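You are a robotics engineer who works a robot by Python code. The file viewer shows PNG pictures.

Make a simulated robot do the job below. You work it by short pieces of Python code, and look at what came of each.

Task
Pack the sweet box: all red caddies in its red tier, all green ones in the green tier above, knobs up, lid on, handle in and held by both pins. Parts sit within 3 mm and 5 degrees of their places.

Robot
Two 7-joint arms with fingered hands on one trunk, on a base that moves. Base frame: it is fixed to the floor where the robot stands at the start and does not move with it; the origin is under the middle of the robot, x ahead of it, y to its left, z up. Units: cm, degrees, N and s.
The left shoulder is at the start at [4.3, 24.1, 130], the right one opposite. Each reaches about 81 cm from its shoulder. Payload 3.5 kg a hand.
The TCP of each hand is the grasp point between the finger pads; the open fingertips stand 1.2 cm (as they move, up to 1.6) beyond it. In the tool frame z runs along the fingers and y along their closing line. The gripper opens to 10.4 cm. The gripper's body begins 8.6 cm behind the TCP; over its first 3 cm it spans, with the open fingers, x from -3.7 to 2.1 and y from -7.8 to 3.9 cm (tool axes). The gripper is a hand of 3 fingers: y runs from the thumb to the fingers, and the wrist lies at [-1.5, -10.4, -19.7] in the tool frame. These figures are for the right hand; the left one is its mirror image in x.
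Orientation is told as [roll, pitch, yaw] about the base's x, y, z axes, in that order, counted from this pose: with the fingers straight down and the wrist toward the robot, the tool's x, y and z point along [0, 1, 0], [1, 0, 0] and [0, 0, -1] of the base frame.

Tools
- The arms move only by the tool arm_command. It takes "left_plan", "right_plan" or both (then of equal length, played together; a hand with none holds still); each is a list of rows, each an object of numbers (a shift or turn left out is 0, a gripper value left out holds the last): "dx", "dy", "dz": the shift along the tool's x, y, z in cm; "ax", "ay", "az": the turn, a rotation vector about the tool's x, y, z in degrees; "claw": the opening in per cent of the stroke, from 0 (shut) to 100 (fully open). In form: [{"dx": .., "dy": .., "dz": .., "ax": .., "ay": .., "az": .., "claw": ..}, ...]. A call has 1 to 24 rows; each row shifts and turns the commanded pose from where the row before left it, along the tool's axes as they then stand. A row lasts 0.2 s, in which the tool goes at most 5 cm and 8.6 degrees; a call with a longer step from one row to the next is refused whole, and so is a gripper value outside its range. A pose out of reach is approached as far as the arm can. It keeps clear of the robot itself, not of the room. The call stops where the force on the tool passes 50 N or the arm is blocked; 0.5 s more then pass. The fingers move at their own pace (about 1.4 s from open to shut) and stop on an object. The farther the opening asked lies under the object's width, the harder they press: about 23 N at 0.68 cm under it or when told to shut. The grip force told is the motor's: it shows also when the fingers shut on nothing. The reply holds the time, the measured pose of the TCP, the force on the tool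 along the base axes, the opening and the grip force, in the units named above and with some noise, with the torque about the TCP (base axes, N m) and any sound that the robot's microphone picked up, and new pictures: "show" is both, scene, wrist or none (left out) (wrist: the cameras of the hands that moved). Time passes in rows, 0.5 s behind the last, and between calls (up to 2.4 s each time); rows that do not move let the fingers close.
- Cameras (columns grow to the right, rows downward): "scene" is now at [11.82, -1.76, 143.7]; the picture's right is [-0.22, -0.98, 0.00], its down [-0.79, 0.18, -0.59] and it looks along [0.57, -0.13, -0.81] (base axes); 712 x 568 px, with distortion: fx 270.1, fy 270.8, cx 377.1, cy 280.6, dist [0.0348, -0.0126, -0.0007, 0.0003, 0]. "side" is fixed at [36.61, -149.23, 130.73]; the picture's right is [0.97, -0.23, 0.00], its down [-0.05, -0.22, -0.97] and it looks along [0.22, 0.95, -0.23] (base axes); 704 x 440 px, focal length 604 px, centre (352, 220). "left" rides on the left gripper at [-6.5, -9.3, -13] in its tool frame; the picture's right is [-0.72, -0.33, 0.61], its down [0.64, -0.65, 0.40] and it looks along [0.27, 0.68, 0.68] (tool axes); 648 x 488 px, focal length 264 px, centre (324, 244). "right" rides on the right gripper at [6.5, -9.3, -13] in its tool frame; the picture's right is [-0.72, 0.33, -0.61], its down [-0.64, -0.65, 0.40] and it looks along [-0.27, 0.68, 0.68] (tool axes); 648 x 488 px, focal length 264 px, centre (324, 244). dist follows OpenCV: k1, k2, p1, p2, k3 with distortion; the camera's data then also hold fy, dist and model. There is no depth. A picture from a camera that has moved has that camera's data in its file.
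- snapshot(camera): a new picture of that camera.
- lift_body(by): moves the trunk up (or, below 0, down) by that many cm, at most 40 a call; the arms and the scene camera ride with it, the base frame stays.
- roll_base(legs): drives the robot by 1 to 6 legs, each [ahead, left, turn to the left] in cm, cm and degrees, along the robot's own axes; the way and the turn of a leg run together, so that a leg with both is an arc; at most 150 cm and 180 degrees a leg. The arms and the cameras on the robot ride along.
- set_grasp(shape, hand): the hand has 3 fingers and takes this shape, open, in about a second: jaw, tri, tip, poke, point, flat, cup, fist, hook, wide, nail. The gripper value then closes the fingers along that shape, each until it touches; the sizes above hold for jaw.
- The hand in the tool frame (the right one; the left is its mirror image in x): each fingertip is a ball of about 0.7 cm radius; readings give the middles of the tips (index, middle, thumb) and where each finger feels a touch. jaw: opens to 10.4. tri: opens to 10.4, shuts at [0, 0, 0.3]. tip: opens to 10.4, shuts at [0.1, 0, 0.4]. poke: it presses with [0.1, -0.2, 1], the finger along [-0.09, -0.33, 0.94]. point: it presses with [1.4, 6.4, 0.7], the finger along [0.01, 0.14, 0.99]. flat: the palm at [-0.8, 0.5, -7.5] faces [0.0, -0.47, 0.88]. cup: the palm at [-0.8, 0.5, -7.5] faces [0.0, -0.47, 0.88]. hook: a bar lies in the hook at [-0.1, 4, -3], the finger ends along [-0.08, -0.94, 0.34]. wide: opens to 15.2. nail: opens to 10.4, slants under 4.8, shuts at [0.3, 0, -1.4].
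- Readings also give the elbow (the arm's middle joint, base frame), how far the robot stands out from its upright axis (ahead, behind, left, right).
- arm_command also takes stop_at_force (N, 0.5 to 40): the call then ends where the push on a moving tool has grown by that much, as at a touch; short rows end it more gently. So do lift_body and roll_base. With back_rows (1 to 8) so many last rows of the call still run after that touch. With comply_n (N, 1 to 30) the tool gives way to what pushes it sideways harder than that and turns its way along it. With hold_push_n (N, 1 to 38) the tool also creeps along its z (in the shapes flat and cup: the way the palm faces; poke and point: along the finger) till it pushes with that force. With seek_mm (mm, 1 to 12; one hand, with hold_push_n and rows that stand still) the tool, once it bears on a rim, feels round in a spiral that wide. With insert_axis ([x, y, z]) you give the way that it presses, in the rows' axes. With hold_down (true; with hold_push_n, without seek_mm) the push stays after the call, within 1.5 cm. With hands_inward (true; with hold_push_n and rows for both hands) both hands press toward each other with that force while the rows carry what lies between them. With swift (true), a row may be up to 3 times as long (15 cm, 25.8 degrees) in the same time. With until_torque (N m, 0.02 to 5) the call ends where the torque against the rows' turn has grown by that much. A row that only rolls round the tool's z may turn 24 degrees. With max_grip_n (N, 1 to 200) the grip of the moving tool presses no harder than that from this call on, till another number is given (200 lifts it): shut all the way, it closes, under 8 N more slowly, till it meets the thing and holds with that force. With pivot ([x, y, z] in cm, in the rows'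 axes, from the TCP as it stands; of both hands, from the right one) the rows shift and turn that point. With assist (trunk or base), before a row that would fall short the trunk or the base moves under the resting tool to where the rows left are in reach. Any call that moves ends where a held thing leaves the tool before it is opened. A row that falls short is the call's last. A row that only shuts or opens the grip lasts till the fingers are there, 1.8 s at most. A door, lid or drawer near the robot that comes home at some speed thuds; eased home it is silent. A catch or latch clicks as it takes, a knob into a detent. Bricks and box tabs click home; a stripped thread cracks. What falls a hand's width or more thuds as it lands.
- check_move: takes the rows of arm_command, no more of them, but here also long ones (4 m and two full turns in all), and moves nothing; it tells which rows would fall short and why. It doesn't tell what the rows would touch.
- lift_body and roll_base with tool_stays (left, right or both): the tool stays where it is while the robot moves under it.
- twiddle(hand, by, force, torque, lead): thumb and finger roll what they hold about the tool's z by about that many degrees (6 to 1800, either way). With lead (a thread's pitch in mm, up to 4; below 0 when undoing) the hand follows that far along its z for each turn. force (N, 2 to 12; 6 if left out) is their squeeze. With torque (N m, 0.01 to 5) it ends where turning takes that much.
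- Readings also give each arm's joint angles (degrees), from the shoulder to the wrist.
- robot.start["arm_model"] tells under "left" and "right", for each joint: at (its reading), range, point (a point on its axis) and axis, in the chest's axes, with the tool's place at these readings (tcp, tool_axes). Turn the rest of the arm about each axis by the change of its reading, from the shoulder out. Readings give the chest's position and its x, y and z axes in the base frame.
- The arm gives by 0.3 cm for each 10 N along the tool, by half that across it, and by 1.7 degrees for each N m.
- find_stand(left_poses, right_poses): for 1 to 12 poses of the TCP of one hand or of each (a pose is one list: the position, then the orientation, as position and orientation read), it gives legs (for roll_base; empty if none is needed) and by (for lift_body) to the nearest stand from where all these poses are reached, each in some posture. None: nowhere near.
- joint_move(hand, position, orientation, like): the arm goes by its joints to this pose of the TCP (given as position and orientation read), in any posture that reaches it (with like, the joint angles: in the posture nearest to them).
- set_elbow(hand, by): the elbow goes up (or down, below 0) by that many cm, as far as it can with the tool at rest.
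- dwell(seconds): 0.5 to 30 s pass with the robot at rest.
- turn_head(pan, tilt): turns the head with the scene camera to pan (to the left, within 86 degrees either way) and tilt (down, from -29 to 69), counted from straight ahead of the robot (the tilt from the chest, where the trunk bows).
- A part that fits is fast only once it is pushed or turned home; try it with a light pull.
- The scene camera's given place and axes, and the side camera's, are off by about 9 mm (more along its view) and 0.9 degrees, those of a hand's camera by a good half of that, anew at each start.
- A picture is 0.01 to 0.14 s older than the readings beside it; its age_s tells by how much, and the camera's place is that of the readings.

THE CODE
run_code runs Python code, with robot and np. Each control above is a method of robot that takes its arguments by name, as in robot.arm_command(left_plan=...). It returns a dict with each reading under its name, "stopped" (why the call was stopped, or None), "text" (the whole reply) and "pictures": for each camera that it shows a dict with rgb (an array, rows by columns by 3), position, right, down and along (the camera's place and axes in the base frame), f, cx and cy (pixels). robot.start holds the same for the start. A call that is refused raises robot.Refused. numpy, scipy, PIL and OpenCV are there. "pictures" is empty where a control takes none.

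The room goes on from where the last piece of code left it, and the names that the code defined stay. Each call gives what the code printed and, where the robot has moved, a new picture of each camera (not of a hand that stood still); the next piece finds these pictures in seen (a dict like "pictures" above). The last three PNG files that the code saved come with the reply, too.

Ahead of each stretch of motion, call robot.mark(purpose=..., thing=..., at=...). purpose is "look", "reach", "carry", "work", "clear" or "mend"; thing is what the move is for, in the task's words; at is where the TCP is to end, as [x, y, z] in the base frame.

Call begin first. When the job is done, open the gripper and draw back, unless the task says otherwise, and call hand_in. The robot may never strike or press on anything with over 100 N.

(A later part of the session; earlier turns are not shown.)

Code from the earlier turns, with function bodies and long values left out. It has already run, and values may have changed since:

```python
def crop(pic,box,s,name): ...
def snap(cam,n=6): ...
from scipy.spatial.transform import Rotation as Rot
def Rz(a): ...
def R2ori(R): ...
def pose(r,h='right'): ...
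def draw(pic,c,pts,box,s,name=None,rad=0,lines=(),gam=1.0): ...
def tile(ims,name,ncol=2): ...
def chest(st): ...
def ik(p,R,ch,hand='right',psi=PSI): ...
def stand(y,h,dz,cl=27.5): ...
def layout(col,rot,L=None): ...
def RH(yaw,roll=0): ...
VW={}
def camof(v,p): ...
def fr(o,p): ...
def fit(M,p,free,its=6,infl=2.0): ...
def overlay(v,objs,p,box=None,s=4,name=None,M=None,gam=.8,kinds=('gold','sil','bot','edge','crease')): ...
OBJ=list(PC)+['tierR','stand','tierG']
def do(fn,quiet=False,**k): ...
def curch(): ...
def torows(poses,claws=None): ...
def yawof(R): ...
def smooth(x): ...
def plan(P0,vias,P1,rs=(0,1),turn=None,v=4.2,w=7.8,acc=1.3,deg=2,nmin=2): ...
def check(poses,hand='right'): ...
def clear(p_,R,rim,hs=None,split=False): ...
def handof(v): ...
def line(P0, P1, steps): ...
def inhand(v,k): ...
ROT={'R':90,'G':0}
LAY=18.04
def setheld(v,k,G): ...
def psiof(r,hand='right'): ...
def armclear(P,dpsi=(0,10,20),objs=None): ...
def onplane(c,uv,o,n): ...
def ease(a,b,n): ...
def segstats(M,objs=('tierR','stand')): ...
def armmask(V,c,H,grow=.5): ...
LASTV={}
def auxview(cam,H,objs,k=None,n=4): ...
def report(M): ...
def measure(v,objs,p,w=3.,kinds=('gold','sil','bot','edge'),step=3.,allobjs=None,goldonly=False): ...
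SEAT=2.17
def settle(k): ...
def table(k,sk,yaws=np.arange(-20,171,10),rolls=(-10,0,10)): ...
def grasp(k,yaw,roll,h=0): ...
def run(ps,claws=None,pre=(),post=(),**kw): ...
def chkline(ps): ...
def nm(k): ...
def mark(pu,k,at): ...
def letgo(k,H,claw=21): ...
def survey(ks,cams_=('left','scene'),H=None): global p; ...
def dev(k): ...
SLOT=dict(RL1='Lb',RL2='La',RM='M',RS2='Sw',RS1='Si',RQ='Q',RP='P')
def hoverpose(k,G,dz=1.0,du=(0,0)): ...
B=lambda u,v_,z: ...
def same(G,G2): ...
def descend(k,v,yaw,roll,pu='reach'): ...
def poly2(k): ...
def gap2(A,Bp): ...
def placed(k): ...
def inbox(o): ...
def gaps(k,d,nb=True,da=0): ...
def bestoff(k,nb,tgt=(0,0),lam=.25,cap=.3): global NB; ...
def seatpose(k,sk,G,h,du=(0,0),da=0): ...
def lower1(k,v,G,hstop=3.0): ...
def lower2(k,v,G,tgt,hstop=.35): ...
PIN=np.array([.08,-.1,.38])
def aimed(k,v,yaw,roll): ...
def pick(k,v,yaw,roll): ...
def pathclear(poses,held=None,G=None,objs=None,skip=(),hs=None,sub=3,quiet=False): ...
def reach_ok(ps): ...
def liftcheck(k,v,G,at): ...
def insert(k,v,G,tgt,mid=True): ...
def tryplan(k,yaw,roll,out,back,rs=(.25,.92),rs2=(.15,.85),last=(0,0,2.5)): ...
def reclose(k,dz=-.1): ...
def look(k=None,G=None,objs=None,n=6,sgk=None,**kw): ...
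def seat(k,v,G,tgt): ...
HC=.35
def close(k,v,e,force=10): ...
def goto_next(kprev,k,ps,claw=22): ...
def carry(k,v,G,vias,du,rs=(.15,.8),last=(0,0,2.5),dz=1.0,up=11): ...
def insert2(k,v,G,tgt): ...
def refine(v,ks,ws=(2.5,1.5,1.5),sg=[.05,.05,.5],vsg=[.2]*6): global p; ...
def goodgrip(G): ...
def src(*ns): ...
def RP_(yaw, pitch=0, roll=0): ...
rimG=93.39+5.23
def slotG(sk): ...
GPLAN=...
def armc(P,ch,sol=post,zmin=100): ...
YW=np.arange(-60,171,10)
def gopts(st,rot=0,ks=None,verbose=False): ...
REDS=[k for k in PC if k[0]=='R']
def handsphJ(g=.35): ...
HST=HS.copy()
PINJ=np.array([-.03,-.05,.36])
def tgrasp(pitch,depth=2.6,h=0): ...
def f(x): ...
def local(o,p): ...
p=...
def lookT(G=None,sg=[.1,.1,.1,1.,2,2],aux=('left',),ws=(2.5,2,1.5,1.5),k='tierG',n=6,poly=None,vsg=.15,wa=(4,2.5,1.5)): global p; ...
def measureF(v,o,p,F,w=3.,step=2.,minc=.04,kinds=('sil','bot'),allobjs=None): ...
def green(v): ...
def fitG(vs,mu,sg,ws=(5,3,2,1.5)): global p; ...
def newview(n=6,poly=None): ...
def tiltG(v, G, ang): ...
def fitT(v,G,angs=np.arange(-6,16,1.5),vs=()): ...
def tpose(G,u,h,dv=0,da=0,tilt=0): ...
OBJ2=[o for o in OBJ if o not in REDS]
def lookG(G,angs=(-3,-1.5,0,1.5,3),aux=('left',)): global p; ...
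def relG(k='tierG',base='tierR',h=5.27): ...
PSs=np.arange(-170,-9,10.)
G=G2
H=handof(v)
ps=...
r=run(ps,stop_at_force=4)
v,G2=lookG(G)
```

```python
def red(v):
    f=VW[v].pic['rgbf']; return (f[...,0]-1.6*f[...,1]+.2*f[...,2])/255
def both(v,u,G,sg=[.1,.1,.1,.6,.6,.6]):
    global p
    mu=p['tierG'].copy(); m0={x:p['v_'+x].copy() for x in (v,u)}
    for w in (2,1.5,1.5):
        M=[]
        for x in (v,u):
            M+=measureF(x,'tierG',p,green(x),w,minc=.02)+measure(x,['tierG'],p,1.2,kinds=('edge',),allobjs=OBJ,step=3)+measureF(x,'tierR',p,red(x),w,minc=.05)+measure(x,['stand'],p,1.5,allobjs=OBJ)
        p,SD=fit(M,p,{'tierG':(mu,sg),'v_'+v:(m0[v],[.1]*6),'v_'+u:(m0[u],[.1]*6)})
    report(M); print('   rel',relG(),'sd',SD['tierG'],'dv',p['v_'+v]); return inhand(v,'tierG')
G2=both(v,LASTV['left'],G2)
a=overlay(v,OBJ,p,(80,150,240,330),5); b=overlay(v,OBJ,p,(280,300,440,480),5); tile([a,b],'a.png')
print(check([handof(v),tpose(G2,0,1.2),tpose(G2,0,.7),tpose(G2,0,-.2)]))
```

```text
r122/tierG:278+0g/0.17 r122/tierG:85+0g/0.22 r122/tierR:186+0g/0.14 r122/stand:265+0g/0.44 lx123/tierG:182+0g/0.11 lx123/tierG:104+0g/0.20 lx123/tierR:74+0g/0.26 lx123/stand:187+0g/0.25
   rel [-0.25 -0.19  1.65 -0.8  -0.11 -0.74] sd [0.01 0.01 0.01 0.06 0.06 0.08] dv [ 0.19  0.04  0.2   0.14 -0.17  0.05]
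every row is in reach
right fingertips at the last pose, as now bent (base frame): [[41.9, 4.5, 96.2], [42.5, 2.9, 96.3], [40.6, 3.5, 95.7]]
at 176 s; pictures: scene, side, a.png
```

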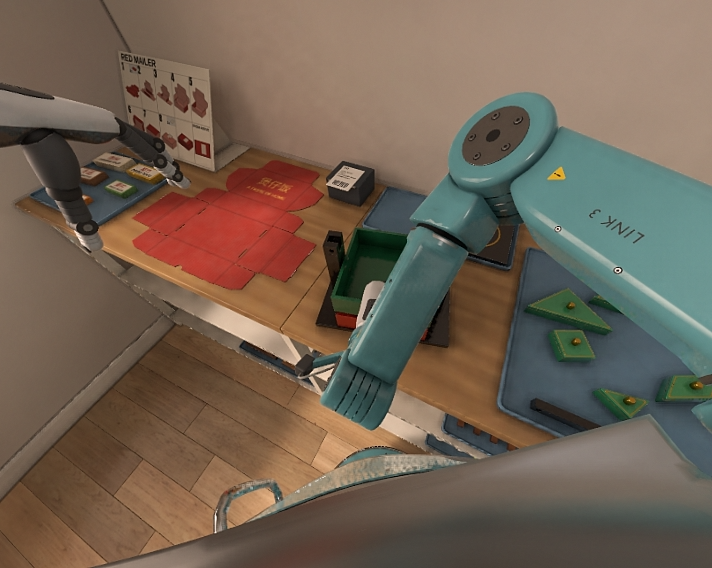

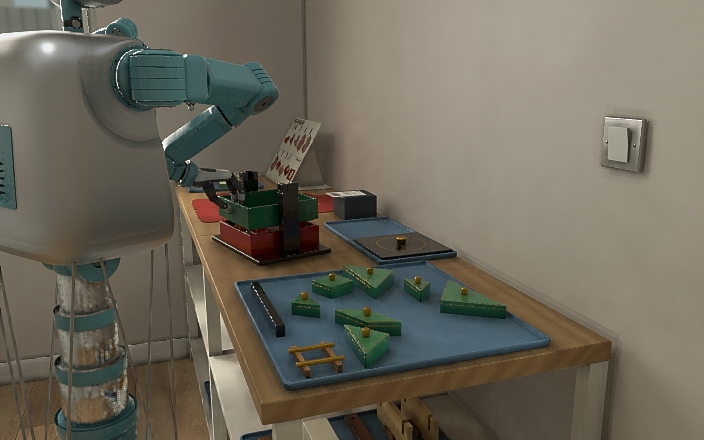

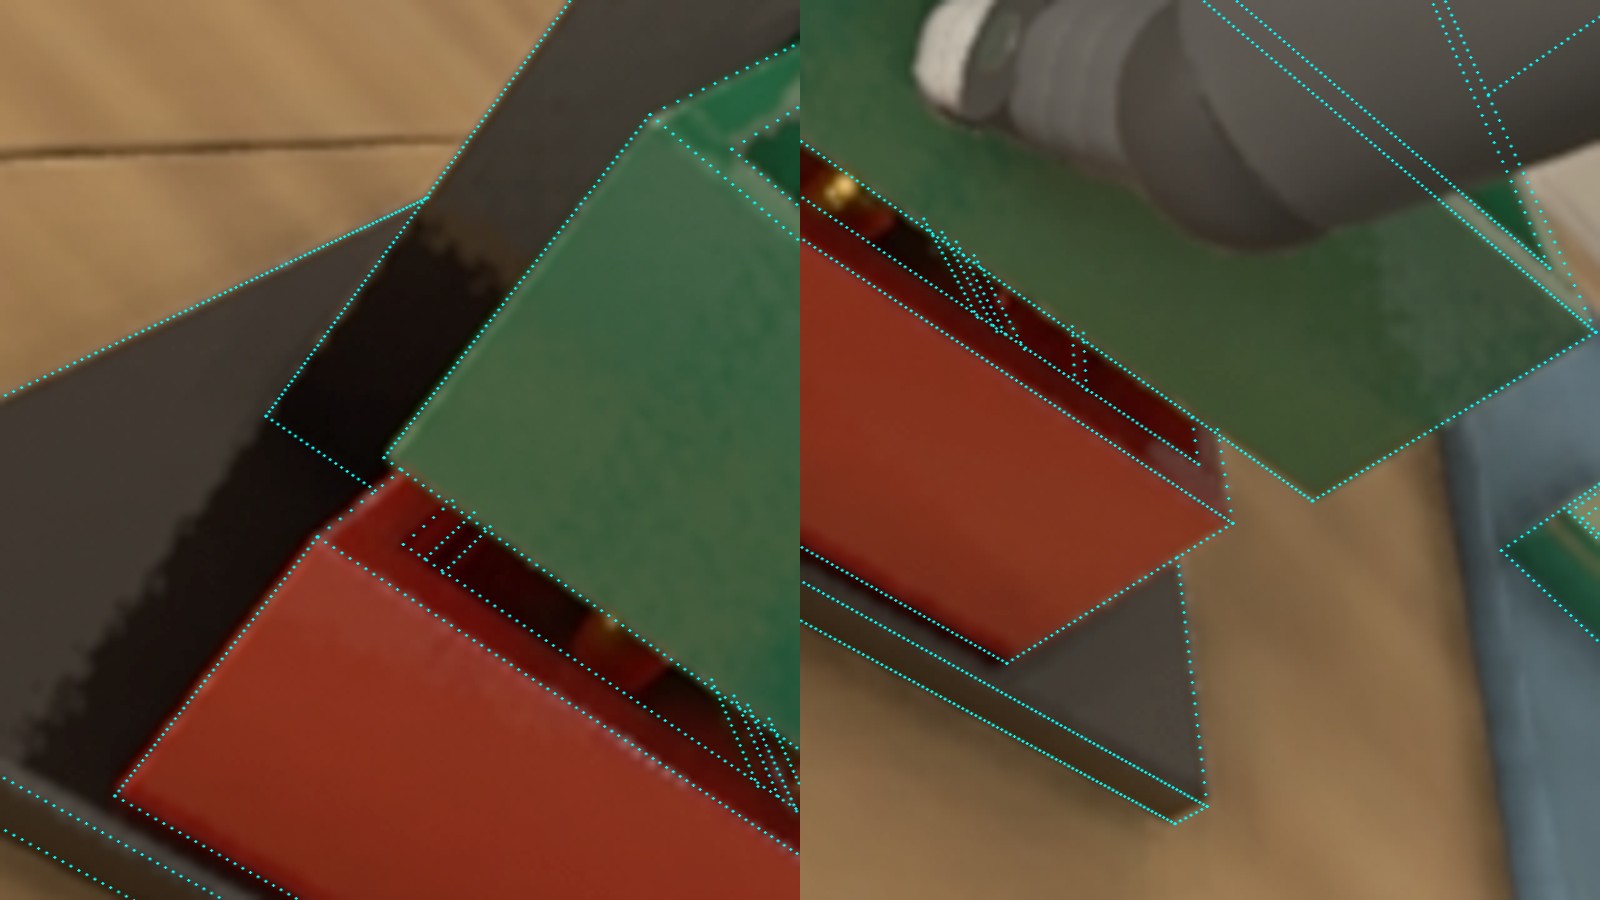

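```python
G=G2; H=handof(v)
ps=[H]+line(H,tpose(G,0,.85),[.2,.55,.85,1])
r=run(ps,stop_at_force=3); print(psiof(r),r['right_ft_torque'])
v,G2=lookG(G); G2=both(v,LASTV['left'],G2)
```

```text
arm_command t 177.6 stop None | [41.47, 3.81, 97.35] [-0.2, -25.5, 19.0] F [0.5, 0.1, -3.4] open 0.2 grip 23.0 
   q [91.8, -2.7, -130.9, 120.0, 41.2, -115.0, 157.7] elb [47.39, -8.28, 126.81] tips [[0.52, 0.6, 0.5], [-1.25, 0.78, 0.37], [0.0, -1.09, 0.14]] chest [10.01, -15.27, 129.98]
   > right_touch: [[0.43, 0.33, 0.2], [-1.16, 0.3, 0.13], [0.03, -0.53, 0.4]]
   > right joints allow a turn about the tool's z of: [10.0, -120.0]
(np.int64(0), np.float64(-117.0)) [-0.1, 0.32, 0.02]
r124 n 620 dv [ 0.04 -0.09  0.15 -0.    0.14 -0.02] hand [41.66  3.8  97.47] [ -0.16 -25.66  18.95]
    r124/GL2:53+4g/0.11 r124/GL1:33+0g/0.16 r124/RL2:1+0g/0.59 r124/GS1:13+0g/0.33 r124/RM:5+0g/0.66 r124/GQ:20+3g/0.36 r124/RP:3+2g/0.36 r124/tierR:179+0g/0.85 r124/stand:304+0g/0.26
    r124/tierG:269+0g/0.16 r124/tierG:127+0g/0.24
    tierG [50.41  6.71 99.52 19.6   0.12 -0.18] sd [0.01 0.01 0.01 0.07 0.06 0.05]
   change in hand [-0.27 -0.23  0.89] pinch in tier [-9.11  0.17 -2.36] bottom corners z [94.2  94.18 94.27 94.25]
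   rel [ 0.04 -0.15  0.86 -1.37  0.05 -0.21]
    lx125/tierG:177+0g/0.10 lx125/tierG:143+0g/0.14
    tierG [50.31  6.73 99.56 19.61 -0.18 -0.17] sd [0.03 0.02 0.04 0.09 0.14 0.15]
   by lx125 [-0.04 -0.09  0.9  -1.36 -0.23 -0.1 ]
    r124/tierG:267+0g/0.16 r124/tierG:86+0g/0.29 r124/tierR:186+0g/0.12 r124/stand:252+0g/0.48 lx125/tierG:178+0g/0.12 lx125/tierG:98+0g/0.19 lx125/tierR:72+0g/0.21 lx125/stand:185+0g/0.25
   rel [ 0.03 -0.18  0.84 -1.27 -0.07 -0.26] sd [0.01 0.01 0.01 0.07 0.07 0.08] dv [ 0.11  0.02  0.13  0.18 -0.02 -0.11]
at 178 s; pictures: scene, right, side
```

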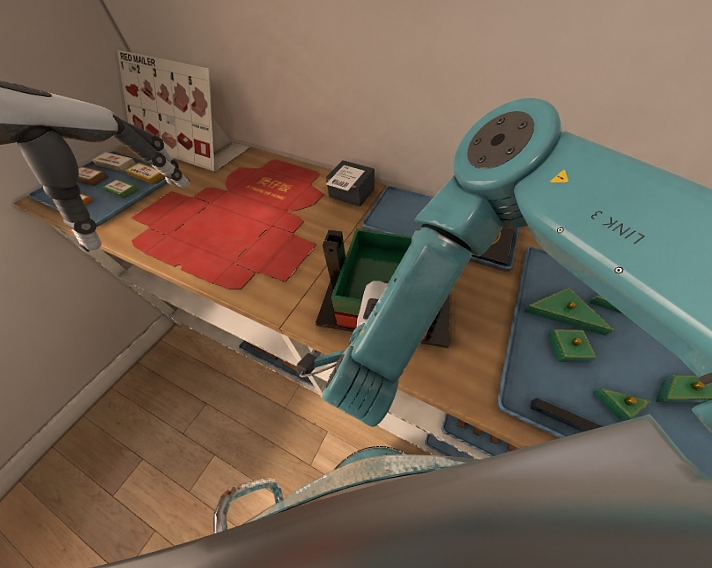

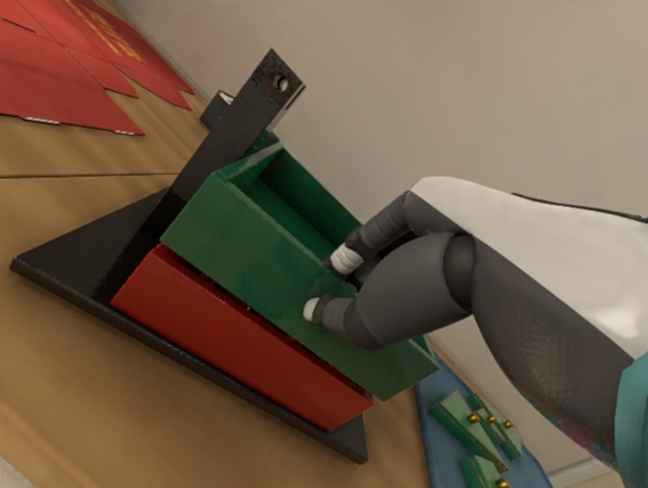

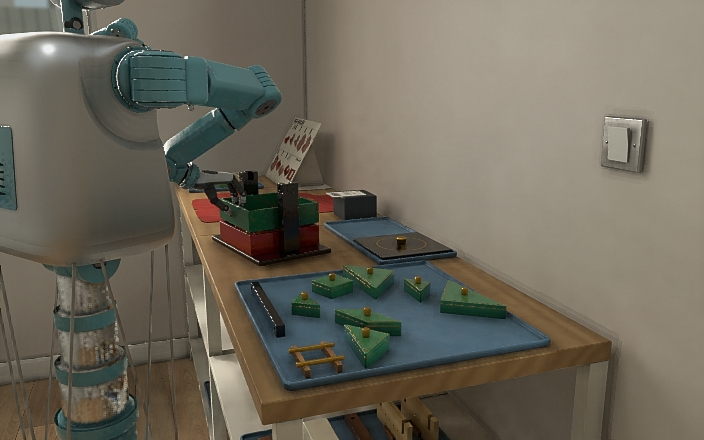

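```python
G=G2; H=handof(v); P1=tpose(G,0,.68); c0=P1[0]+P1[1]@PINJ; R1=Rz(.5)@P1[1]; P1=(c0-R1@PINJ,R1)
r=run([H]+line(H,P1,[.3,.75,1]),stop_at_force=3); print(psiof(r),r['right_ft_torque'])
v,G2=lookG(G); G2=both(v,LASTV['left'],G2)
```

```text
arm_command t 178.6 stop None | [41.36, 3.86, 97.13] [0.1, -25.3, 20.5] F [0.4, -0.1, -3.2] open 0.2 grip 23.1 
   q [90.8, -1.7, -131.4, 120.6, 38.4, -114.7, 156.6] elb [47.44, -8.83, 126.63] tips [[0.52, 0.6, 0.5], [-1.25, 0.78, 0.37], [0.0, -1.09, 0.14]] chest [9.97, -15.46, 130.21]
   > right_touch: [[0.51, 0.33, 0.24], [-1.15, 0.26, 0.17], [-0.08, -0.6, 0.42]]
   > right joints allow a turn about the tool's z of: [10.0, -120.0]
(np.int64(0), np.float64(-116.0)) [-0.13, 0.3, -0.04]
r126 n 628 dv [ 0.02 -0.08  0.2   0.09  0.22  0.11] hand [41.58  3.78 97.28] [  0.14 -25.6   20.46]
    r126/GL2:57+4g/0.13 r126/GL1:36+0g/0.18 r126/RL2:1+0g/1.22 r126/GS1:13+0g/0.47 r126/RM:2+0g/0.30 r126/GQ:16+4g/0.33 r126/RP:1+0g/0.48 r126/tierR:200+0g/0.57 r126/stand:294+0g/0.40
    r126/tierG:286+0g/0.13 r126/tierG:132+0g/0.25
    tierG [50.23  6.91 99.3  21.32  0.34  0.1 ] sd [0.01 0.01 0.01 0.07 0.05 0.05]
   change in hand [ 0.16  0.22 -0.15] pinch in tier [-9.08  0.18 -2.36] bottom corners z [94.06 93.94 94.07 93.95]
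   rel [-0.05  0.11  0.64  0.34  0.35 -0.03]
    lx127/tierG:173+0g/0.12 lx127/tierG:144+0g/0.13
    tierG [50.19  6.93 99.34 21.25 -0.05  0.23] sd [0.03 0.02 0.04 0.09 0.14 0.15]
   by lx127 [-0.08  0.14  0.68  0.27  0.04  0.23]
    r126/tierG:287+0g/0.15 r126/tierG:88+0g/0.36 r126/tierR:183+0g/0.14 r126/stand:258+0g/0.48 lx127/tierG:175+0g/0.16 lx127/tierG:97+0g/0.20 lx127/tierR:71+0g/0.50 lx127/stand:191+0g/0.20
   rel [-0.05  0.07  0.62  0.39  0.23 -0.06] sd [0.01 0.01 0.01 0.06 0.06 0.08] dv [0.1  0.   0.19 0.21 0.06 0.01]
at 179 s; pictures: scene, side
```

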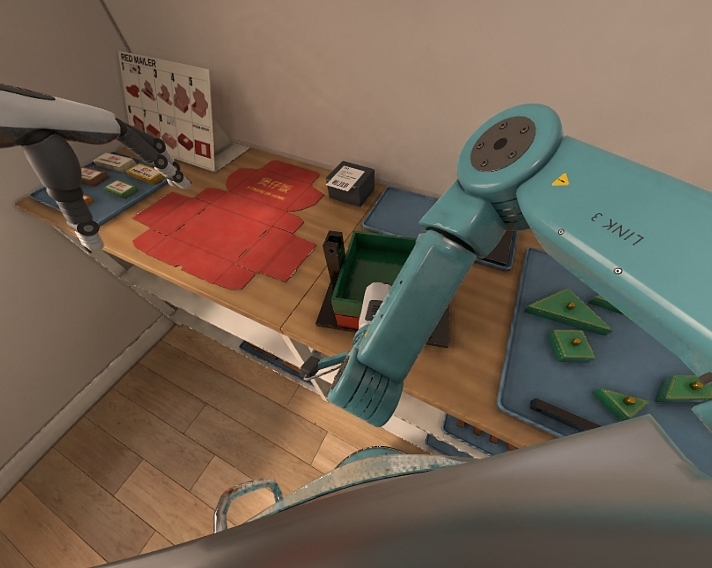

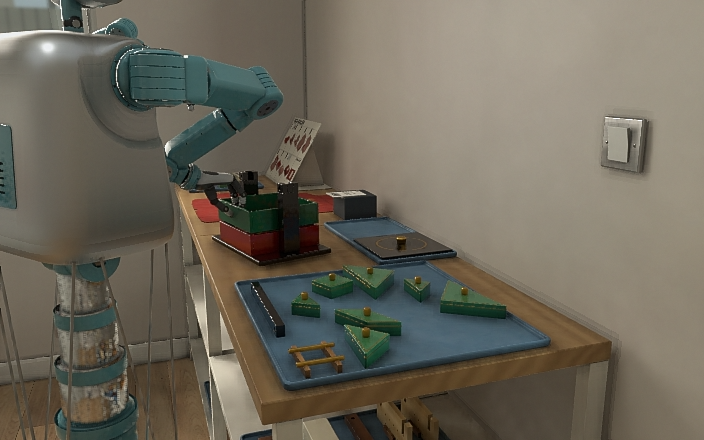

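```python
G=G2; H=handof(v)
ps=[H]+[tpose(G,0.02,h,dv=0.0,da=.08) for h in (.56,.48,.38,.26,.14,.02,-.1)]
r=run(ps,stop_at_force=4.5); print(psiof(r),r['right_ft_torque'])
v,G2=lookG(G); G2=both(v,LASTV['left'],G2)
a=draw(VW[v].pic,camof(v,p),[],(80,150,240,330),5,gam=.8); b=draw(VW[v].pic,camof(v,p),[],(280,300,440,480),5,gam=.8); tile([a,b],'a.png'); crop(snap('side',4),(200,160,350,270),8,'b.png')
```

```text
arm_command t 180.3 stop None | [41.4, 3.8, 96.66] [0.2, -25.3, 20.5] F [0.2, 1.0, -1.4] open 0.15 grip 22.7 
   q [90.1, -1.8, -132.0, 119.8, 37.7, -114.4, 156.7] elb [47.37, -8.45, 126.24] tips [[0.52, 0.6, 0.5], [-1.25, 0.78, 0.37], [-0.15, -0.97, 0.3]] chest [9.96, -15.45, 130.22]
   > right_touch: [[0.54, 0.3, 0.2], [-1.2, 0.31, 0.04], [-0.11, -0.6, 0.48]]
   > right joints allow a turn about the tool's z of: [10.0, -120.0]
(np.int64(0), np.float64(-116.0)) [-0.06, 0.3, -0.03]
r128 n 540 dv [ 0.13 -0.07  0.13  0.03  0.1   0.11] hand [41.68  3.77 96.72] [  0.12 -25.55  20.44]
    r128/GL2:57+3g/0.15 r128/GL1:28+0g/0.16 r128/GS1:13+0g/0.41 r128/GQ:17+3g/0.28 r128/tierR:115+0g/1.02 r128/stand:304+0g/0.30
    r128/tierG:284+0g/0.13 r128/tierG:114+0g/0.41
    tierG [50.37  6.93 98.72 21.21 -0.28 -0.21] sd [0.01 0.01 0.01 0.08 0.06 0.06]
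   change in hand [-0.05 -0.47 -0.34] pinch in tier [-9.14  0.19 -2.33] bottom corners z [93.36 93.47 93.39 93.5 ]
   rel [ 0.09  0.07  0.06  0.24 -0.34 -0.09]
    lx129/tierG:159+0g/0.10 lx129/tierG:140+0g/0.16
    tierG [50.34  6.89 98.67 21.51 -0.72 -0.36] sd [0.03 0.03 0.05 0.1  0.15 0.16]
   by lx129 [ 0.05  0.05  0.01  0.54 -0.8  -0.08]
    r128/tierG:284+0g/0.12 r128/tierG:89+0g/0.31 r128/tierR:182+0g/0.11 r128/stand:254+0g/0.48 lx129/tierG:160+0g/0.15 lx129/tierG:96+0g/0.23 lx129/tierR:70+0g/0.27 lx129/stand:193+0g/0.25
   rel [ 0.07  0.03  0.05  0.38 -0.45 -0.16] sd [0.01 0.01 0.01 0.07 0.07 0.08] dv [ 0.23  0.06  0.11  0.25 -0.08  0.03]
at 180 s; pictures: scene, right, side, a.png, b.png
```

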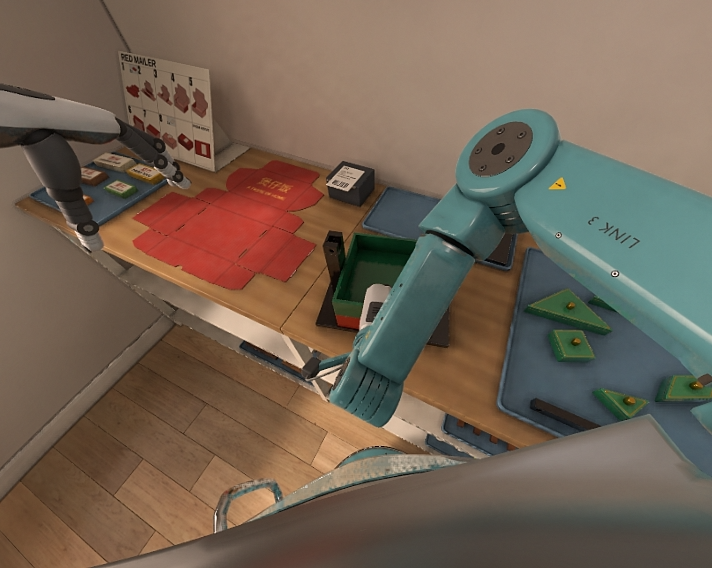

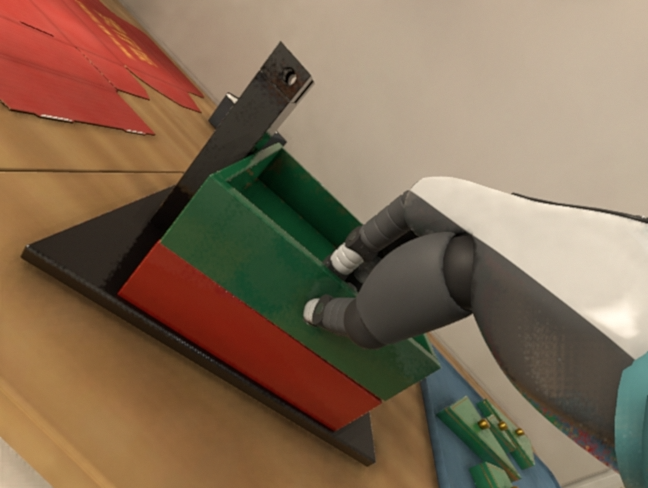

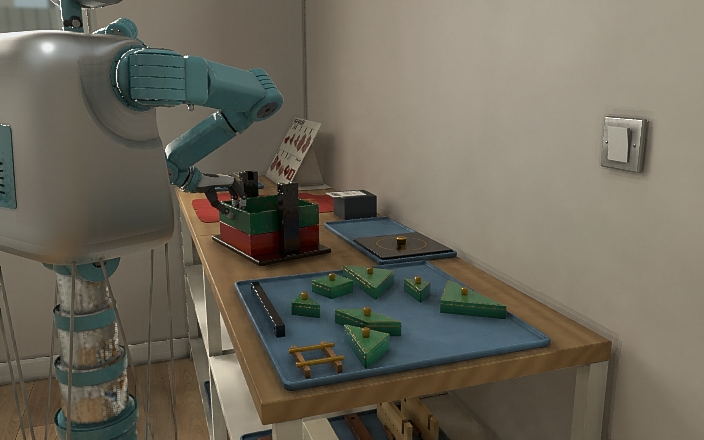

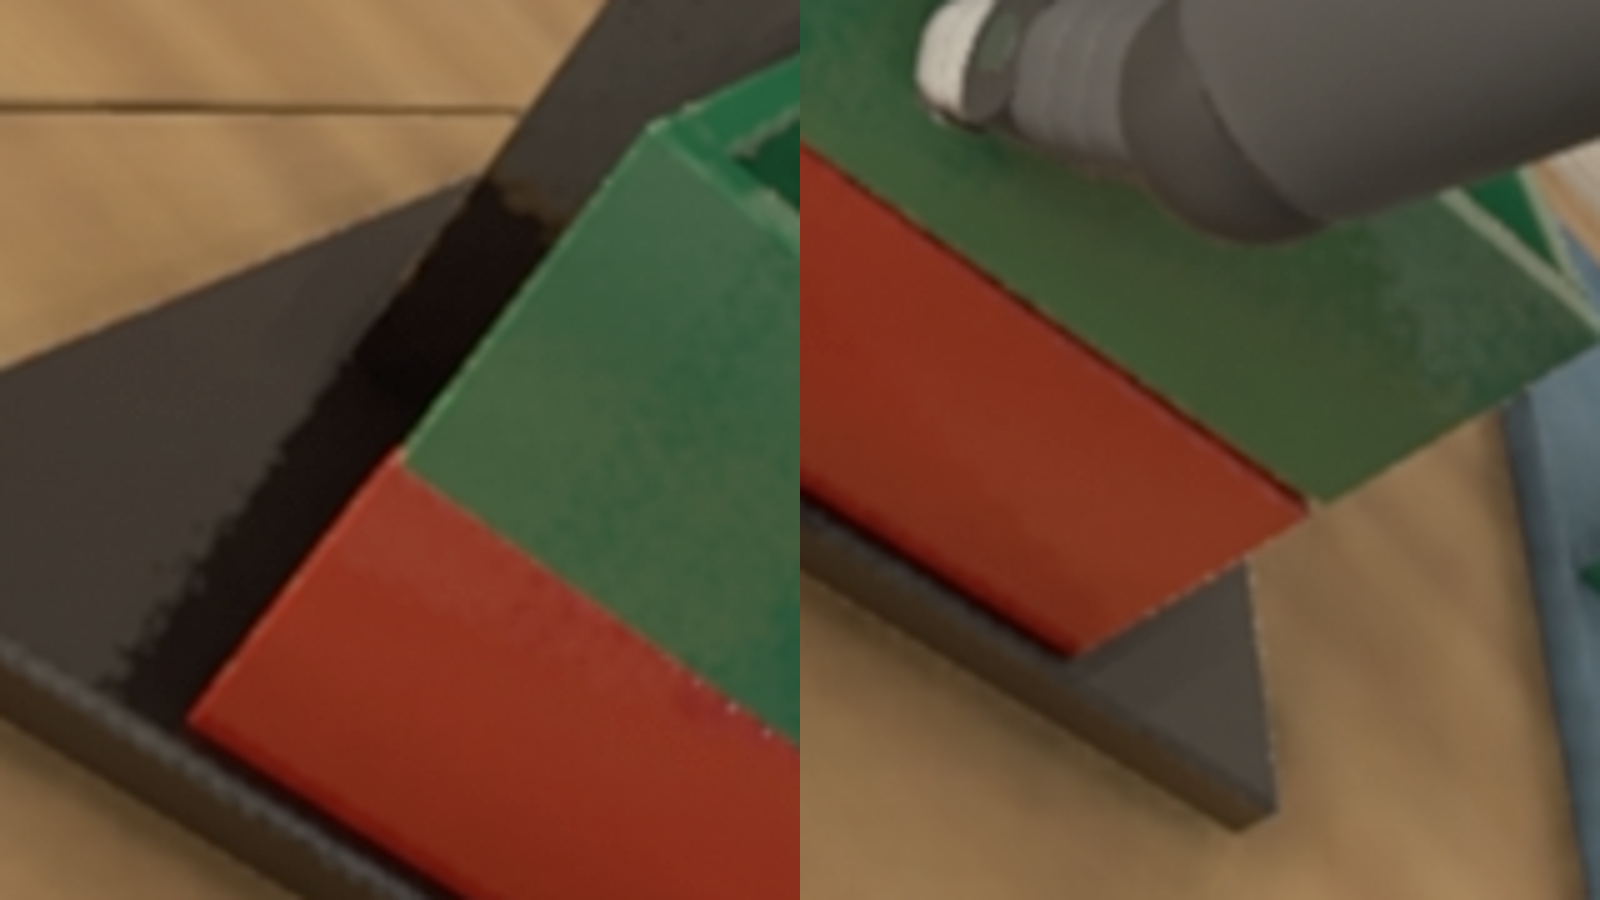

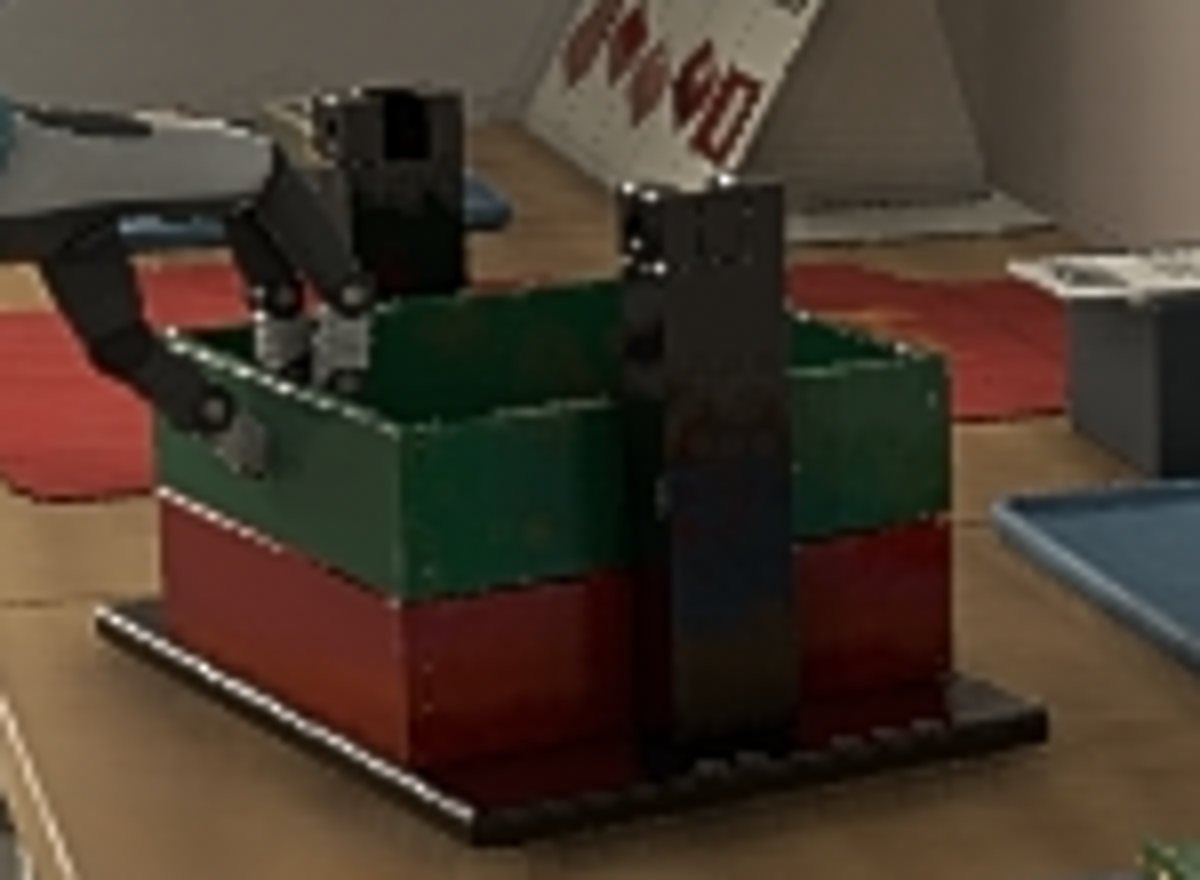

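```python
HS=HST.copy(); CLG={}
PSD=np.radians([-95,-88,-80,-72])
def margd(X,R,ch):
    o=ik(np.array(X,float),R,ch,'right',PSD)
    if o is None: return -99
    return o[1][:2].max()
def gtab(rot,ch):
    L=layout('G',rot,LAY); print('ROT',rot); print('yaw     ',' '.join('%4d'%y for y in YW))
    for sk,s in L.items():
        X=B(s[0],s[1],rimG-SEAT+HC); print(sk,np.round(s,1))
        print('  clear ',' '.join('%4.1f'%min(clear(X+[0,0,dz]-RH(y)@PIN,RH(y),rimG) for dz in (0,3,6)) for y in YW))
        print('  mbox  ',' '.join('%4d'%min(margd(X+[0,0,z],RH(b),ch) for z in (0,9)) for b in YW))
        for k in GPLAN:
            if k[1]!=sk[0]: continue
            for sy in {'Q':(0,90,180,270),'P':(0,180)}.get(k[1],(0,)):
                d=(s[2]+p['tierR'][3]+sy-p[k][2]+180)%360-180
                if abs(d)<135: print('%s%5d'%(k.ljust(3),d),' '.join('%4d'%margd([*p[k][:2],90.5],RH(y-d),ch) for y in YW))
YW=np.arange(-40,141,10)
gtab(270,curch()); gtab(0,curch())
```

```text
ROT 270
yaw       -40  -30  -20  -10    0   10   20   30   40   50   60   70   80   90  100  110  120  130  140
La [  0.   6. 270.]
  clear  -0.1  0.0  0.2  0.5  0.8  1.2  1.7  1.5  1.0  0.6  0.3  0.1 -0.0 -0.1 -0.1 -0.6 -0.9 -0.9 -0.9
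  mbox     -2    0    2    5    9   13   18   24   31   34   34   34   36   39   43   47   52   52   49
GL1   94  -99  -99  -99  -99    7   23   32   40   45   49   51   52   51   49   46   41   34   24   10
GL2  -79   33   34   36   39   44   49   55   50   43   37   31   26   21   18   15   13   12   11   10
Lb [  6.  -0. 180.]
  clear   0.8  0.5  0.2  0.0 -0.1 -0.1 -0.1 -0.0  0.1  0.3  0.6  0.8  0.8  0.9  0.9  1.1  1.4  1.6  1.2
  mbox      0    3    6   10   14   20   26   32   36   36   37   38   41   45   50   55   55   49   42
GL1    4   49   51   52   51   49   46   41   34   24   10  -99  -99  -99  -99  -99  -99  -99  -99  -99
M [ -6.  -6. 225.]
  clear   0.3  0.6  0.6  0.4  0.3  0.2  0.1  0.1  0.2  0.3  0.5  0.6  0.4  0.3  0.2  0.1  0.1  0.2  0.3
  mbox     -5   -4   -3   -1    2    6    9    6    5    4    5    6    9   12   15   19   23   28   32
GM  -117   19   21   19   16   13   11   11   10   10   10   10   11   12   12   13   11   13   12   14
Sw [  4.5  -7.5 450. ]
  clear  -0.8 -0.8 -0.5 -0.2  0.2  0.5  0.6  0.4  0.1 -0.2 -0.5 -0.8 -0.8 -0.8 -0.8 -0.8 -0.8 -0.8 -0.8
  mbox      0    1    5    9   13   19   25   23   23   23   25   27   30   34   39   44   49   49   48
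GS2  -84    9   10   11   12   13   14   16   18   20   18   19   16   17   16   17   17   15   13   11
GS1  104  -99    3   14   15   17   19   21   25   28   33   38   45   46   44   40   38   38   38   39
Q [ -0.   -4.5 270. ]
  clear   0.4  0.5  0.7  1.1  1.4  1.7  2.2  2.2  1.9  1.6  1.4  1.3  1.3  1.3  1.4  1.4  1.3  1.2  1.3
  mbox     -3   -1    0    4    8   13   19   19   17   17   18   20   22   26   30   34   39   44   49
GQ    35   10   11   13   16   14   12   12   12   12   14   16   18   18   19   21   23   25   28   32
GQ   125   18   16   14   12   11   10    9    9    9   10   11   13   16   14   12   12   12   12   14
GQ   -54   14   16   18   18   19   21   23   25   28   32   36   36   39   36   31   27   24   21   18
Si [ -3.   0. 360.]
  clear   2.5  2.8  3.6  3.3  3.2  3.0  3.0  3.0  3.0  3.2  3.4  3.6  3.9  3.4  3.2  3.2  3.4  3.8  3.0
  mbox     -4   -3   -1    1    5    9   14   21   19   18   18   19   21   24   28   32   36   41   47
GS1   14   33   38   45   46   44   40   38   38   38   39   42   47   44   36   26   15  -99  -99  -99
P [ -6.8   2.3 270. ]
  clear   0.5  0.2 -0.0 -0.2 -0.4 -0.5 -0.6 -0.6 -0.5 -0.4 -0.2  0.0  0.3  0.6  0.9  1.2  0.8  0.4  0.1
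  mbox     -5   -4   -3    0    1    5   10   15   17   16   16   16   17   20   23   27   31   36   41
GP   -10   13   12   12   12   12   12   13   14   15   16   18   20   23   23   22   21   21   17   15
ROT 0
yaw       -40  -30  -20  -10    0   10   20   30   40   50   60   70   80   90  100  110  120  130  140
La [-6.  0.  0.]
  clear   1.2  0.9  0.6  0.4  0.3  0.2  0.1  0.1  0.2  0.3  0.5  0.7  1.0  1.3  1.6  2.0  1.5  1.2  0.8
  mbox     -5   -4   -2    0    2    6   11   16   14   13   13   14   16   18   21   25   30   34   39
GL2   10   22   26   30   29   28   28   29   31   33   33   34   36   39   44   49   55   50   43   37
Lb [  0.   6. -90.]
  clear  -0.1  0.0  0.2  0.5  0.8  1.2  1.7  1.5  1.0  0.6  0.3  0.1 -0.0 -0.1 -0.1 -0.6 -0.9 -0.9 -0.9
  mbox     -2    0    2    5    9   13   18   24   31   34   34   34   36   39   43   47   52   52   49
GL1   94  -99  -99  -99  -99    7   23   32   40   45   49   51   52   51   49   46   41   34   24   10
GL2  -79   33   34   36   39   44   49   55   50   43   37   31   26   21   18   15   13   12   11   10
M [  6.  -6. -45.]
  clear   0.3  0.5  0.2  0.0 -0.1 -0.1 -0.1 -0.0  0.1  0.3  0.6  0.6  0.4  0.3  0.2  0.1  0.1  0.2  0.3
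  mbox      0    3    6   10   15   20   27   28   28   28   30   32   35   39   44   49   53   50   47
GM   -27   10   10   10   11   11   12   13   15   17   19   21   19   16   13   11   11   10   10   10
Sw [  7.5   4.5 180. ]
  clear  -0.5 -0.8 -0.8 -0.8 -0.8 -0.7 -0.7 -0.8 -0.8 -0.8 -0.8 -0.5 -0.2  0.2  0.5  0.7  0.4  0.1 -0.2
  mbox      3    6    9   12   17   22   27   34   41   46   47   48   51   55   55   51   44   36   25
GS2    5    5    4    4    5    6    7    8    8    9    9   10   11   12   13   14   16   18   20   18
Q [4.5 0.  0. ]
  clear   2.2  1.9  1.7  1.5  1.3  1.2  1.0  0.9  0.9  0.9  0.9  1.0  1.1  1.4  1.7  2.2  2.5  2.5  2.7
  mbox      0    2    5    8   13   18   24   30   33   32   33   35   38   41   46   51   56   50   48
GQ   125   18   16   14   12   11   10    9    9    9   10   11   13   16   14   12   12   12   12   14
GQ   -54   14   16   18   18   19   21   23   25   28   32   36   36   39   36   31   27   24   21   18
GQ    35   10   11   13   16   14   12   12   12   12   14   16   18   18   19   21   23   25   28   32
Si [ 0. -3. 90.]
  clear   1.7  1.7  1.9  2.1  2.5  3.0  3.5  3.5  3.0  2.6  2.1  1.9  1.8  1.8  1.8  2.0  2.0  2.1  2.3
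  mbox     -3   -1    0    4    8   13   18   21   20   19   20   22   24   27   31   36   41   46   49
GS2  -84    9   10   11   12   13   14   16   18   20   18   19   16   17   16   17   17   15   13   11
GS1  104  -99    3   14   15   17   19   21   25   28   33   38   45   46   44   40   38   38   38   39
P [-2.3 -6.8  0. ]
  clear  -0.9 -1.0 -1.0 -1.0 -0.7 -0.2  0.2  0.4  0.5  0.5  0.2 -0.0 -0.2 -0.4 -0.5 -0.6 -0.9 -1.0 -0.9
  mbox     -4   -2    0    2    6   10   13   11   10   10   11   13   16   19   23   27   32   36   41
GP  -100   16   18   20   23   23   22   21   21   17   15   13   12   11   11   11   11   11   12   13
GP    79   13   15   13   15   17   20   18   16   14   13   12   12   12   12   12   13   14   15   16
at 180 s; pictures: none, as the robot has not moved
```

```python
OBJ_ALL=list(OBJ); OBJ=[o for o in OBJ if o not in REDS]
SLOT.update({k:s[0] for k,s in GPLAN.items()}); p['zinG']=np.array([p['tierR'][2]+5.27-SEAT]); print(p['zinR'],p['zinG'],ROT)
H=handof(v); GT=G2
P1=grasp('GL1',-56,0,3.2); HS=handsphJ(1.3)
ps=plan(H,[H[0]+[0,0,9],B(2,-2,109),B(15,-12,107),np.array([79,-40,100.])],P1,rs=(.08,.92),v=4.4,acc=1.3,turn=-76); print(len(ps))
c=pathclear(ps); print(check(ps))
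print([int(margd(*P_,curch())) for P_ in ps]); print([np.round(R2ori(P_[1])).tolist() for P_ in ps[:8]])
```

```text
[91.22] [96.49] {'R': 90, 'G': 0}
24
  hand: 0.6 0.4 0.2 1.8 5.4 5.0 3.6 3.1 3.1 4.6 5.5 6.1 6.6 7.6 7.4 9.1 8.6 7.5 6.1 4.4 2.9 1.8 1.4 min tierG
every row is in reach
right fingertips at the last pose, as now bent (base frame): [[82.9, -47.5, 93.3], [81.5, -48.6, 93.4], [81.5, -46.5, 93.4]]
[-8, -9, -10, -12, -11, -7, -2, 1, 5, 8, 9, 10, 11, 13, 14, 16, 19, 22, 26, 30, 34, 39, 42, 43]
[[0.0, -26.0, 21.0], [0.0, -26.0, 21.0], [0.0, -26.0, 21.0], [0.0, -26.0, 21.0], [0.0, -25.0, 19.0], [0.0, -24.0, 15.0], [0.0, -22.0, 11.0], [0.0, -21.0, 6.0]]
at 180 s; pictures: scene, side
```

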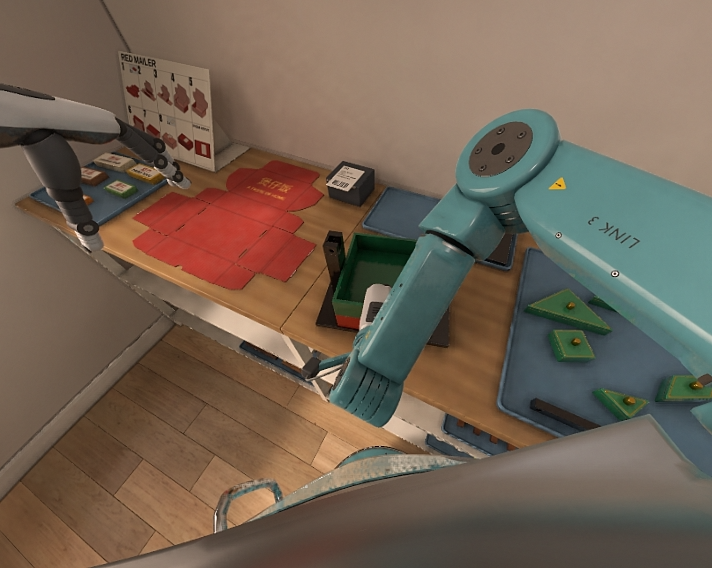

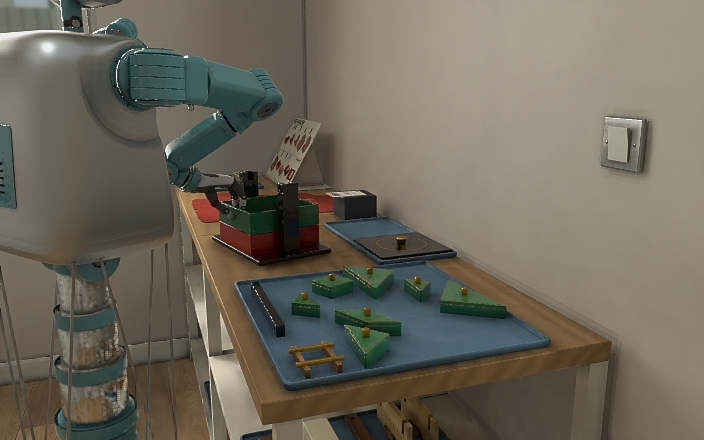

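```python
H0=(H[0],RH(yawof(H[1]))); Rp=Rot.from_matrix(H0[1].T@H[1]).as_rotvec()
ps=plan(H0,[H[0]+[0,0,10],B(2,-2,109.5),B(15,-12,107),np.array([79,-40,100.])],P1,rs=(.18,.92),v=4.5,acc=1.3,turn=-76)
f_=[1,.97,.88,.72,.52,.33,.17,.05]+[0]*30
ps=[(a,b@Rot.from_rotvec(Rp*f_[i]).as_matrix()) for i,(a,b) in enumerate(ps)]; print(len(ps),max(np.linalg.norm([r['ax'],r['ay'],r['az']]) for r in torows(ps)))
HS=handsphJ(1.8); c=pathclear(ps); ok=reach_ok(ps); print([int(margd(*P_,curch())) for P_ in ps])
if ok and c.min()>.4 and max(np.linalg.norm([r['ax'],r['ay'],r['az']]) for r in torows(ps))<8.5:
    mark('clear','green tier',H[0]); r=do('arm_command',right_plan=[{'claw':35}])
    v=newview(); setheld(v,'tierG',GT); both(v,auxview('left',handof(v),OBJ,'tierG'),GT)
    if not r['stopped']:
        mark('reach','GL1',P1[0]); r=run(ps); print(psiof(r))
```

```text
24 6.3833
  hand: 0.8 0.9 0.8 1.8 5.8 5.3 4.0 2.9 2.9 5.2 6.3 7.1 7.5 9.0 8.7 9.7 8.7 7.5 6.0 4.3 2.8 1.8 1.4 min tierG
[-8, -8, -8, -6, -1, 7, 14, 19, 22, 23, 23, 23, 23, 22, 22, 22, 23, 25, 27, 30, 35, 39, 42, 43]
arm_command t 181.9 stop None | [41.4, 3.8, 96.53] [0.2, -25.3, 20.5] F [-0.06, -0.16, -0.23] open 3.52 grip 0.0 
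   q [89.9, -1.8, -132.1, 119.6, 37.5, -114.4, 156.7] elb [47.48, -8.46, 126.18] tips [[0.63, 2.62, 0.39], [-1.09, 2.49, 0.43], [0.0, -2.73, 0.31]] chest [9.95, -15.47, 130.22]
   > right joints allow a turn about the tool's z of: [10.0, -120.0]
    r130/tierG:254+0g/0.11 r130/tierG:86+0g/0.35 r130/tierR:183+0g/0.11 r130/stand:252+0g/0.46 lx131/tierG:170+0g/0.12 lx131/tierG:106+0g/0.22 lx131/tierR:65+0g/0.41 lx131/stand:188+0g/0.24
   rel [ 0.06  0.   -0.    0.38 -0.12 -0.02] sd [0.01 0.01 0.01 0.07 0.07 0.08] dv [ 0.09  0.11  0.19  0.25 -0.17 -0.01]
arm_command t 186.8 stop None | [82.2, -47.21, 93.65] [-0.6, 0.0, -56.0] F [0.3, 0.2, -0.6] open 3.52 grip 0.1 
   q [89.5, 81.3, -122.1, 69.8, 60.1, -60.8, 107.7] elb [53.25, -47.79, 128.34] tips [[0.63, 2.62, 0.39], [-1.09, 2.49, 0.43], [0.0, -2.73, 0.31]] chest [9.9, -15.49, 130.63]
   > right joints allow a turn about the tool's z of: [40.0, -50.0]
(np.int64(0), np.float64(-118.0))
at 187 s; pictures: scene, right, side
```

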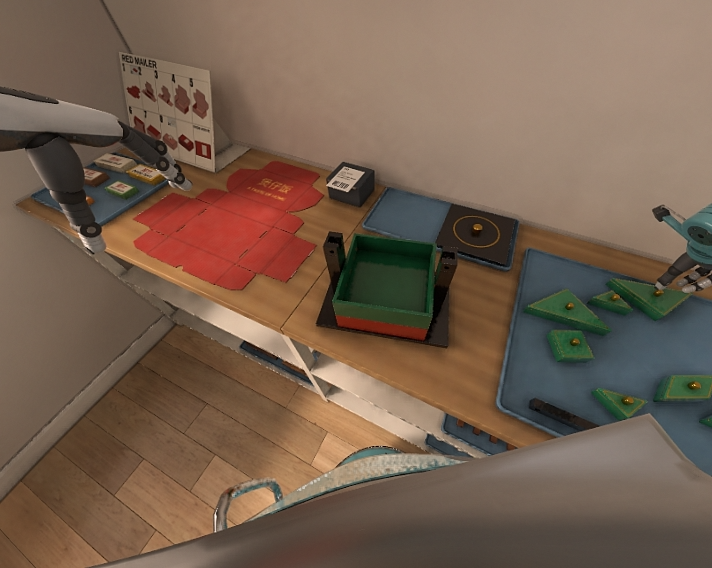

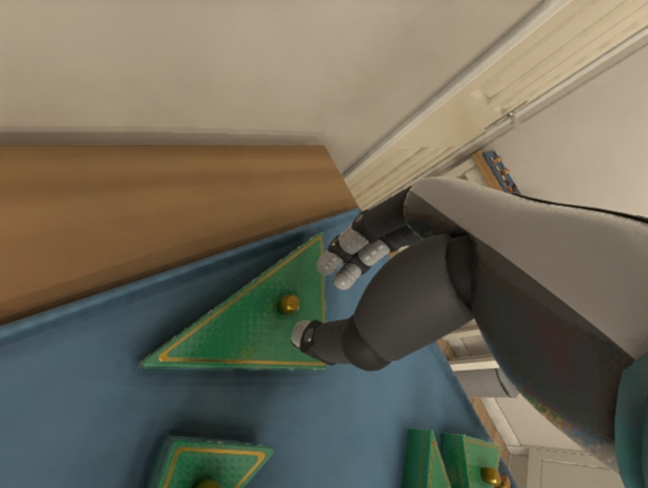

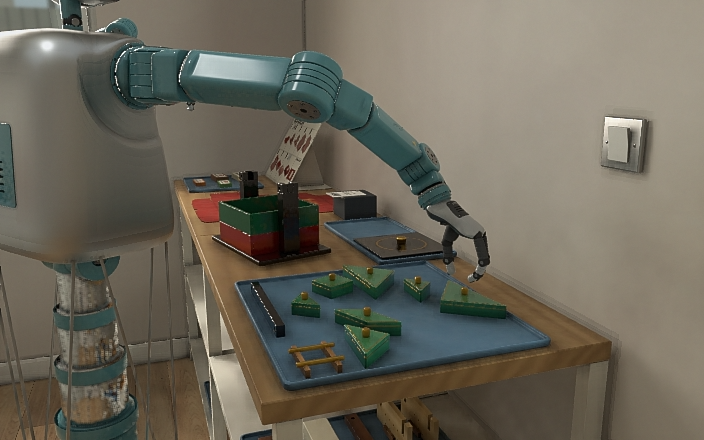

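```python
R_,t_=fr('tierG',p); p['tierG']=np.array([t_[0],t_[1],p['tierR'][2]+5.27,np.degrees(np.arctan2(R_[1,0],R_[0,0]))]); print(p['tierG'])
HS=HST.copy(); r=do('set_grasp',shape='tip',hand='right')
H=pose(r); vs=[auxview(c,H,OBJ,n=8) for c in ('left','scene')]; mu=p['tierG'].copy(); m0={x:p['v_'+x].copy() for x in vs}
for w in (2,1.5):
    M=[]
    for x in vs: M+=measureF(x,'tierG',p,green(x),w,minc=.02)+measure(x,['tierG'],p,1.2,kinds=('edge',),allobjs=OBJ,step=2)+measureF(x,'tierR',p,red(x),w,minc=.05)+measure(x,['stand'],p,1.5,allobjs=OBJ)
    p,SD=fit(M,p,{'tierG':(mu,[.03,.03,.02,.15]),**{'v_'+x:(m0[x],[.1]*6) for x in vs}})
report(M); print(relG(),SD['tierG']); p['zinG']=np.array([p['tierG'][2]-SEAT])
v=look('GL1'); overlay(v,OBJ,p,(60,160,520,488),3,'a.png'); overlay(vs[0],OBJ,p,(380,0,648,290),4,'b.png'); print(handof(v)[0]-grasp('GL1',-56,0)[0])
```

```text
[50.37  6.85 98.66 21.35]
set_grasp t 187.7 stop None | [82.2, -47.17, 93.7] [-0.4, -0.1, -56.0] F [-0.6, 0.0, -0.1] open 9.82 grip 0.0 
   q [89.6, 81.3, -122.1, 70.0, 59.9, -60.9, 107.9] elb [53.25, -47.79, 128.34] tips [[0.02, 5.76, 0.14], [-0.9, -0.4, -4.39], [-0.01, -5.78, 0.2]] chest [9.9, -15.49, 130.63]
    lx132/tierG:241+0g/0.12 lx132/tierG:213+0g/0.25 lx132/tierR:99+0g/0.11 lx132/stand:223+0g/0.29 sx133/tierG:154+0g/0.13 sx133/tierG:131+0g/0.22 sx133/tierR:47+0g/0.11 sx133/stand:138+0g/0.15
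[ 0.09  0.    0.    0.41 -0.    0.  ] [0.01 0.01 0.02 0.06]
r134 dv [-0.03  0.12  0.02 -0.21  0.08 -0.03] hand [ 82.11 -47.11  93.79] [ -0.62  -0.04 -56.08]
    r134/GL1:114+104g/0.15 r134/GS1:46+35g/0.20 r134/GP:37+27g/0.14 r134/GM:30+25g/0.19
    r134/GL1:112+104g/0.13
    GL1 [  82.6   -46.99 -163.85] sd [0.   0.01 0.06] in hand [0.52 0.17 3.95]
[-0.48  0.01  3.22]
at 188 s; pictures: scene, right, side, a.png, b.png
```

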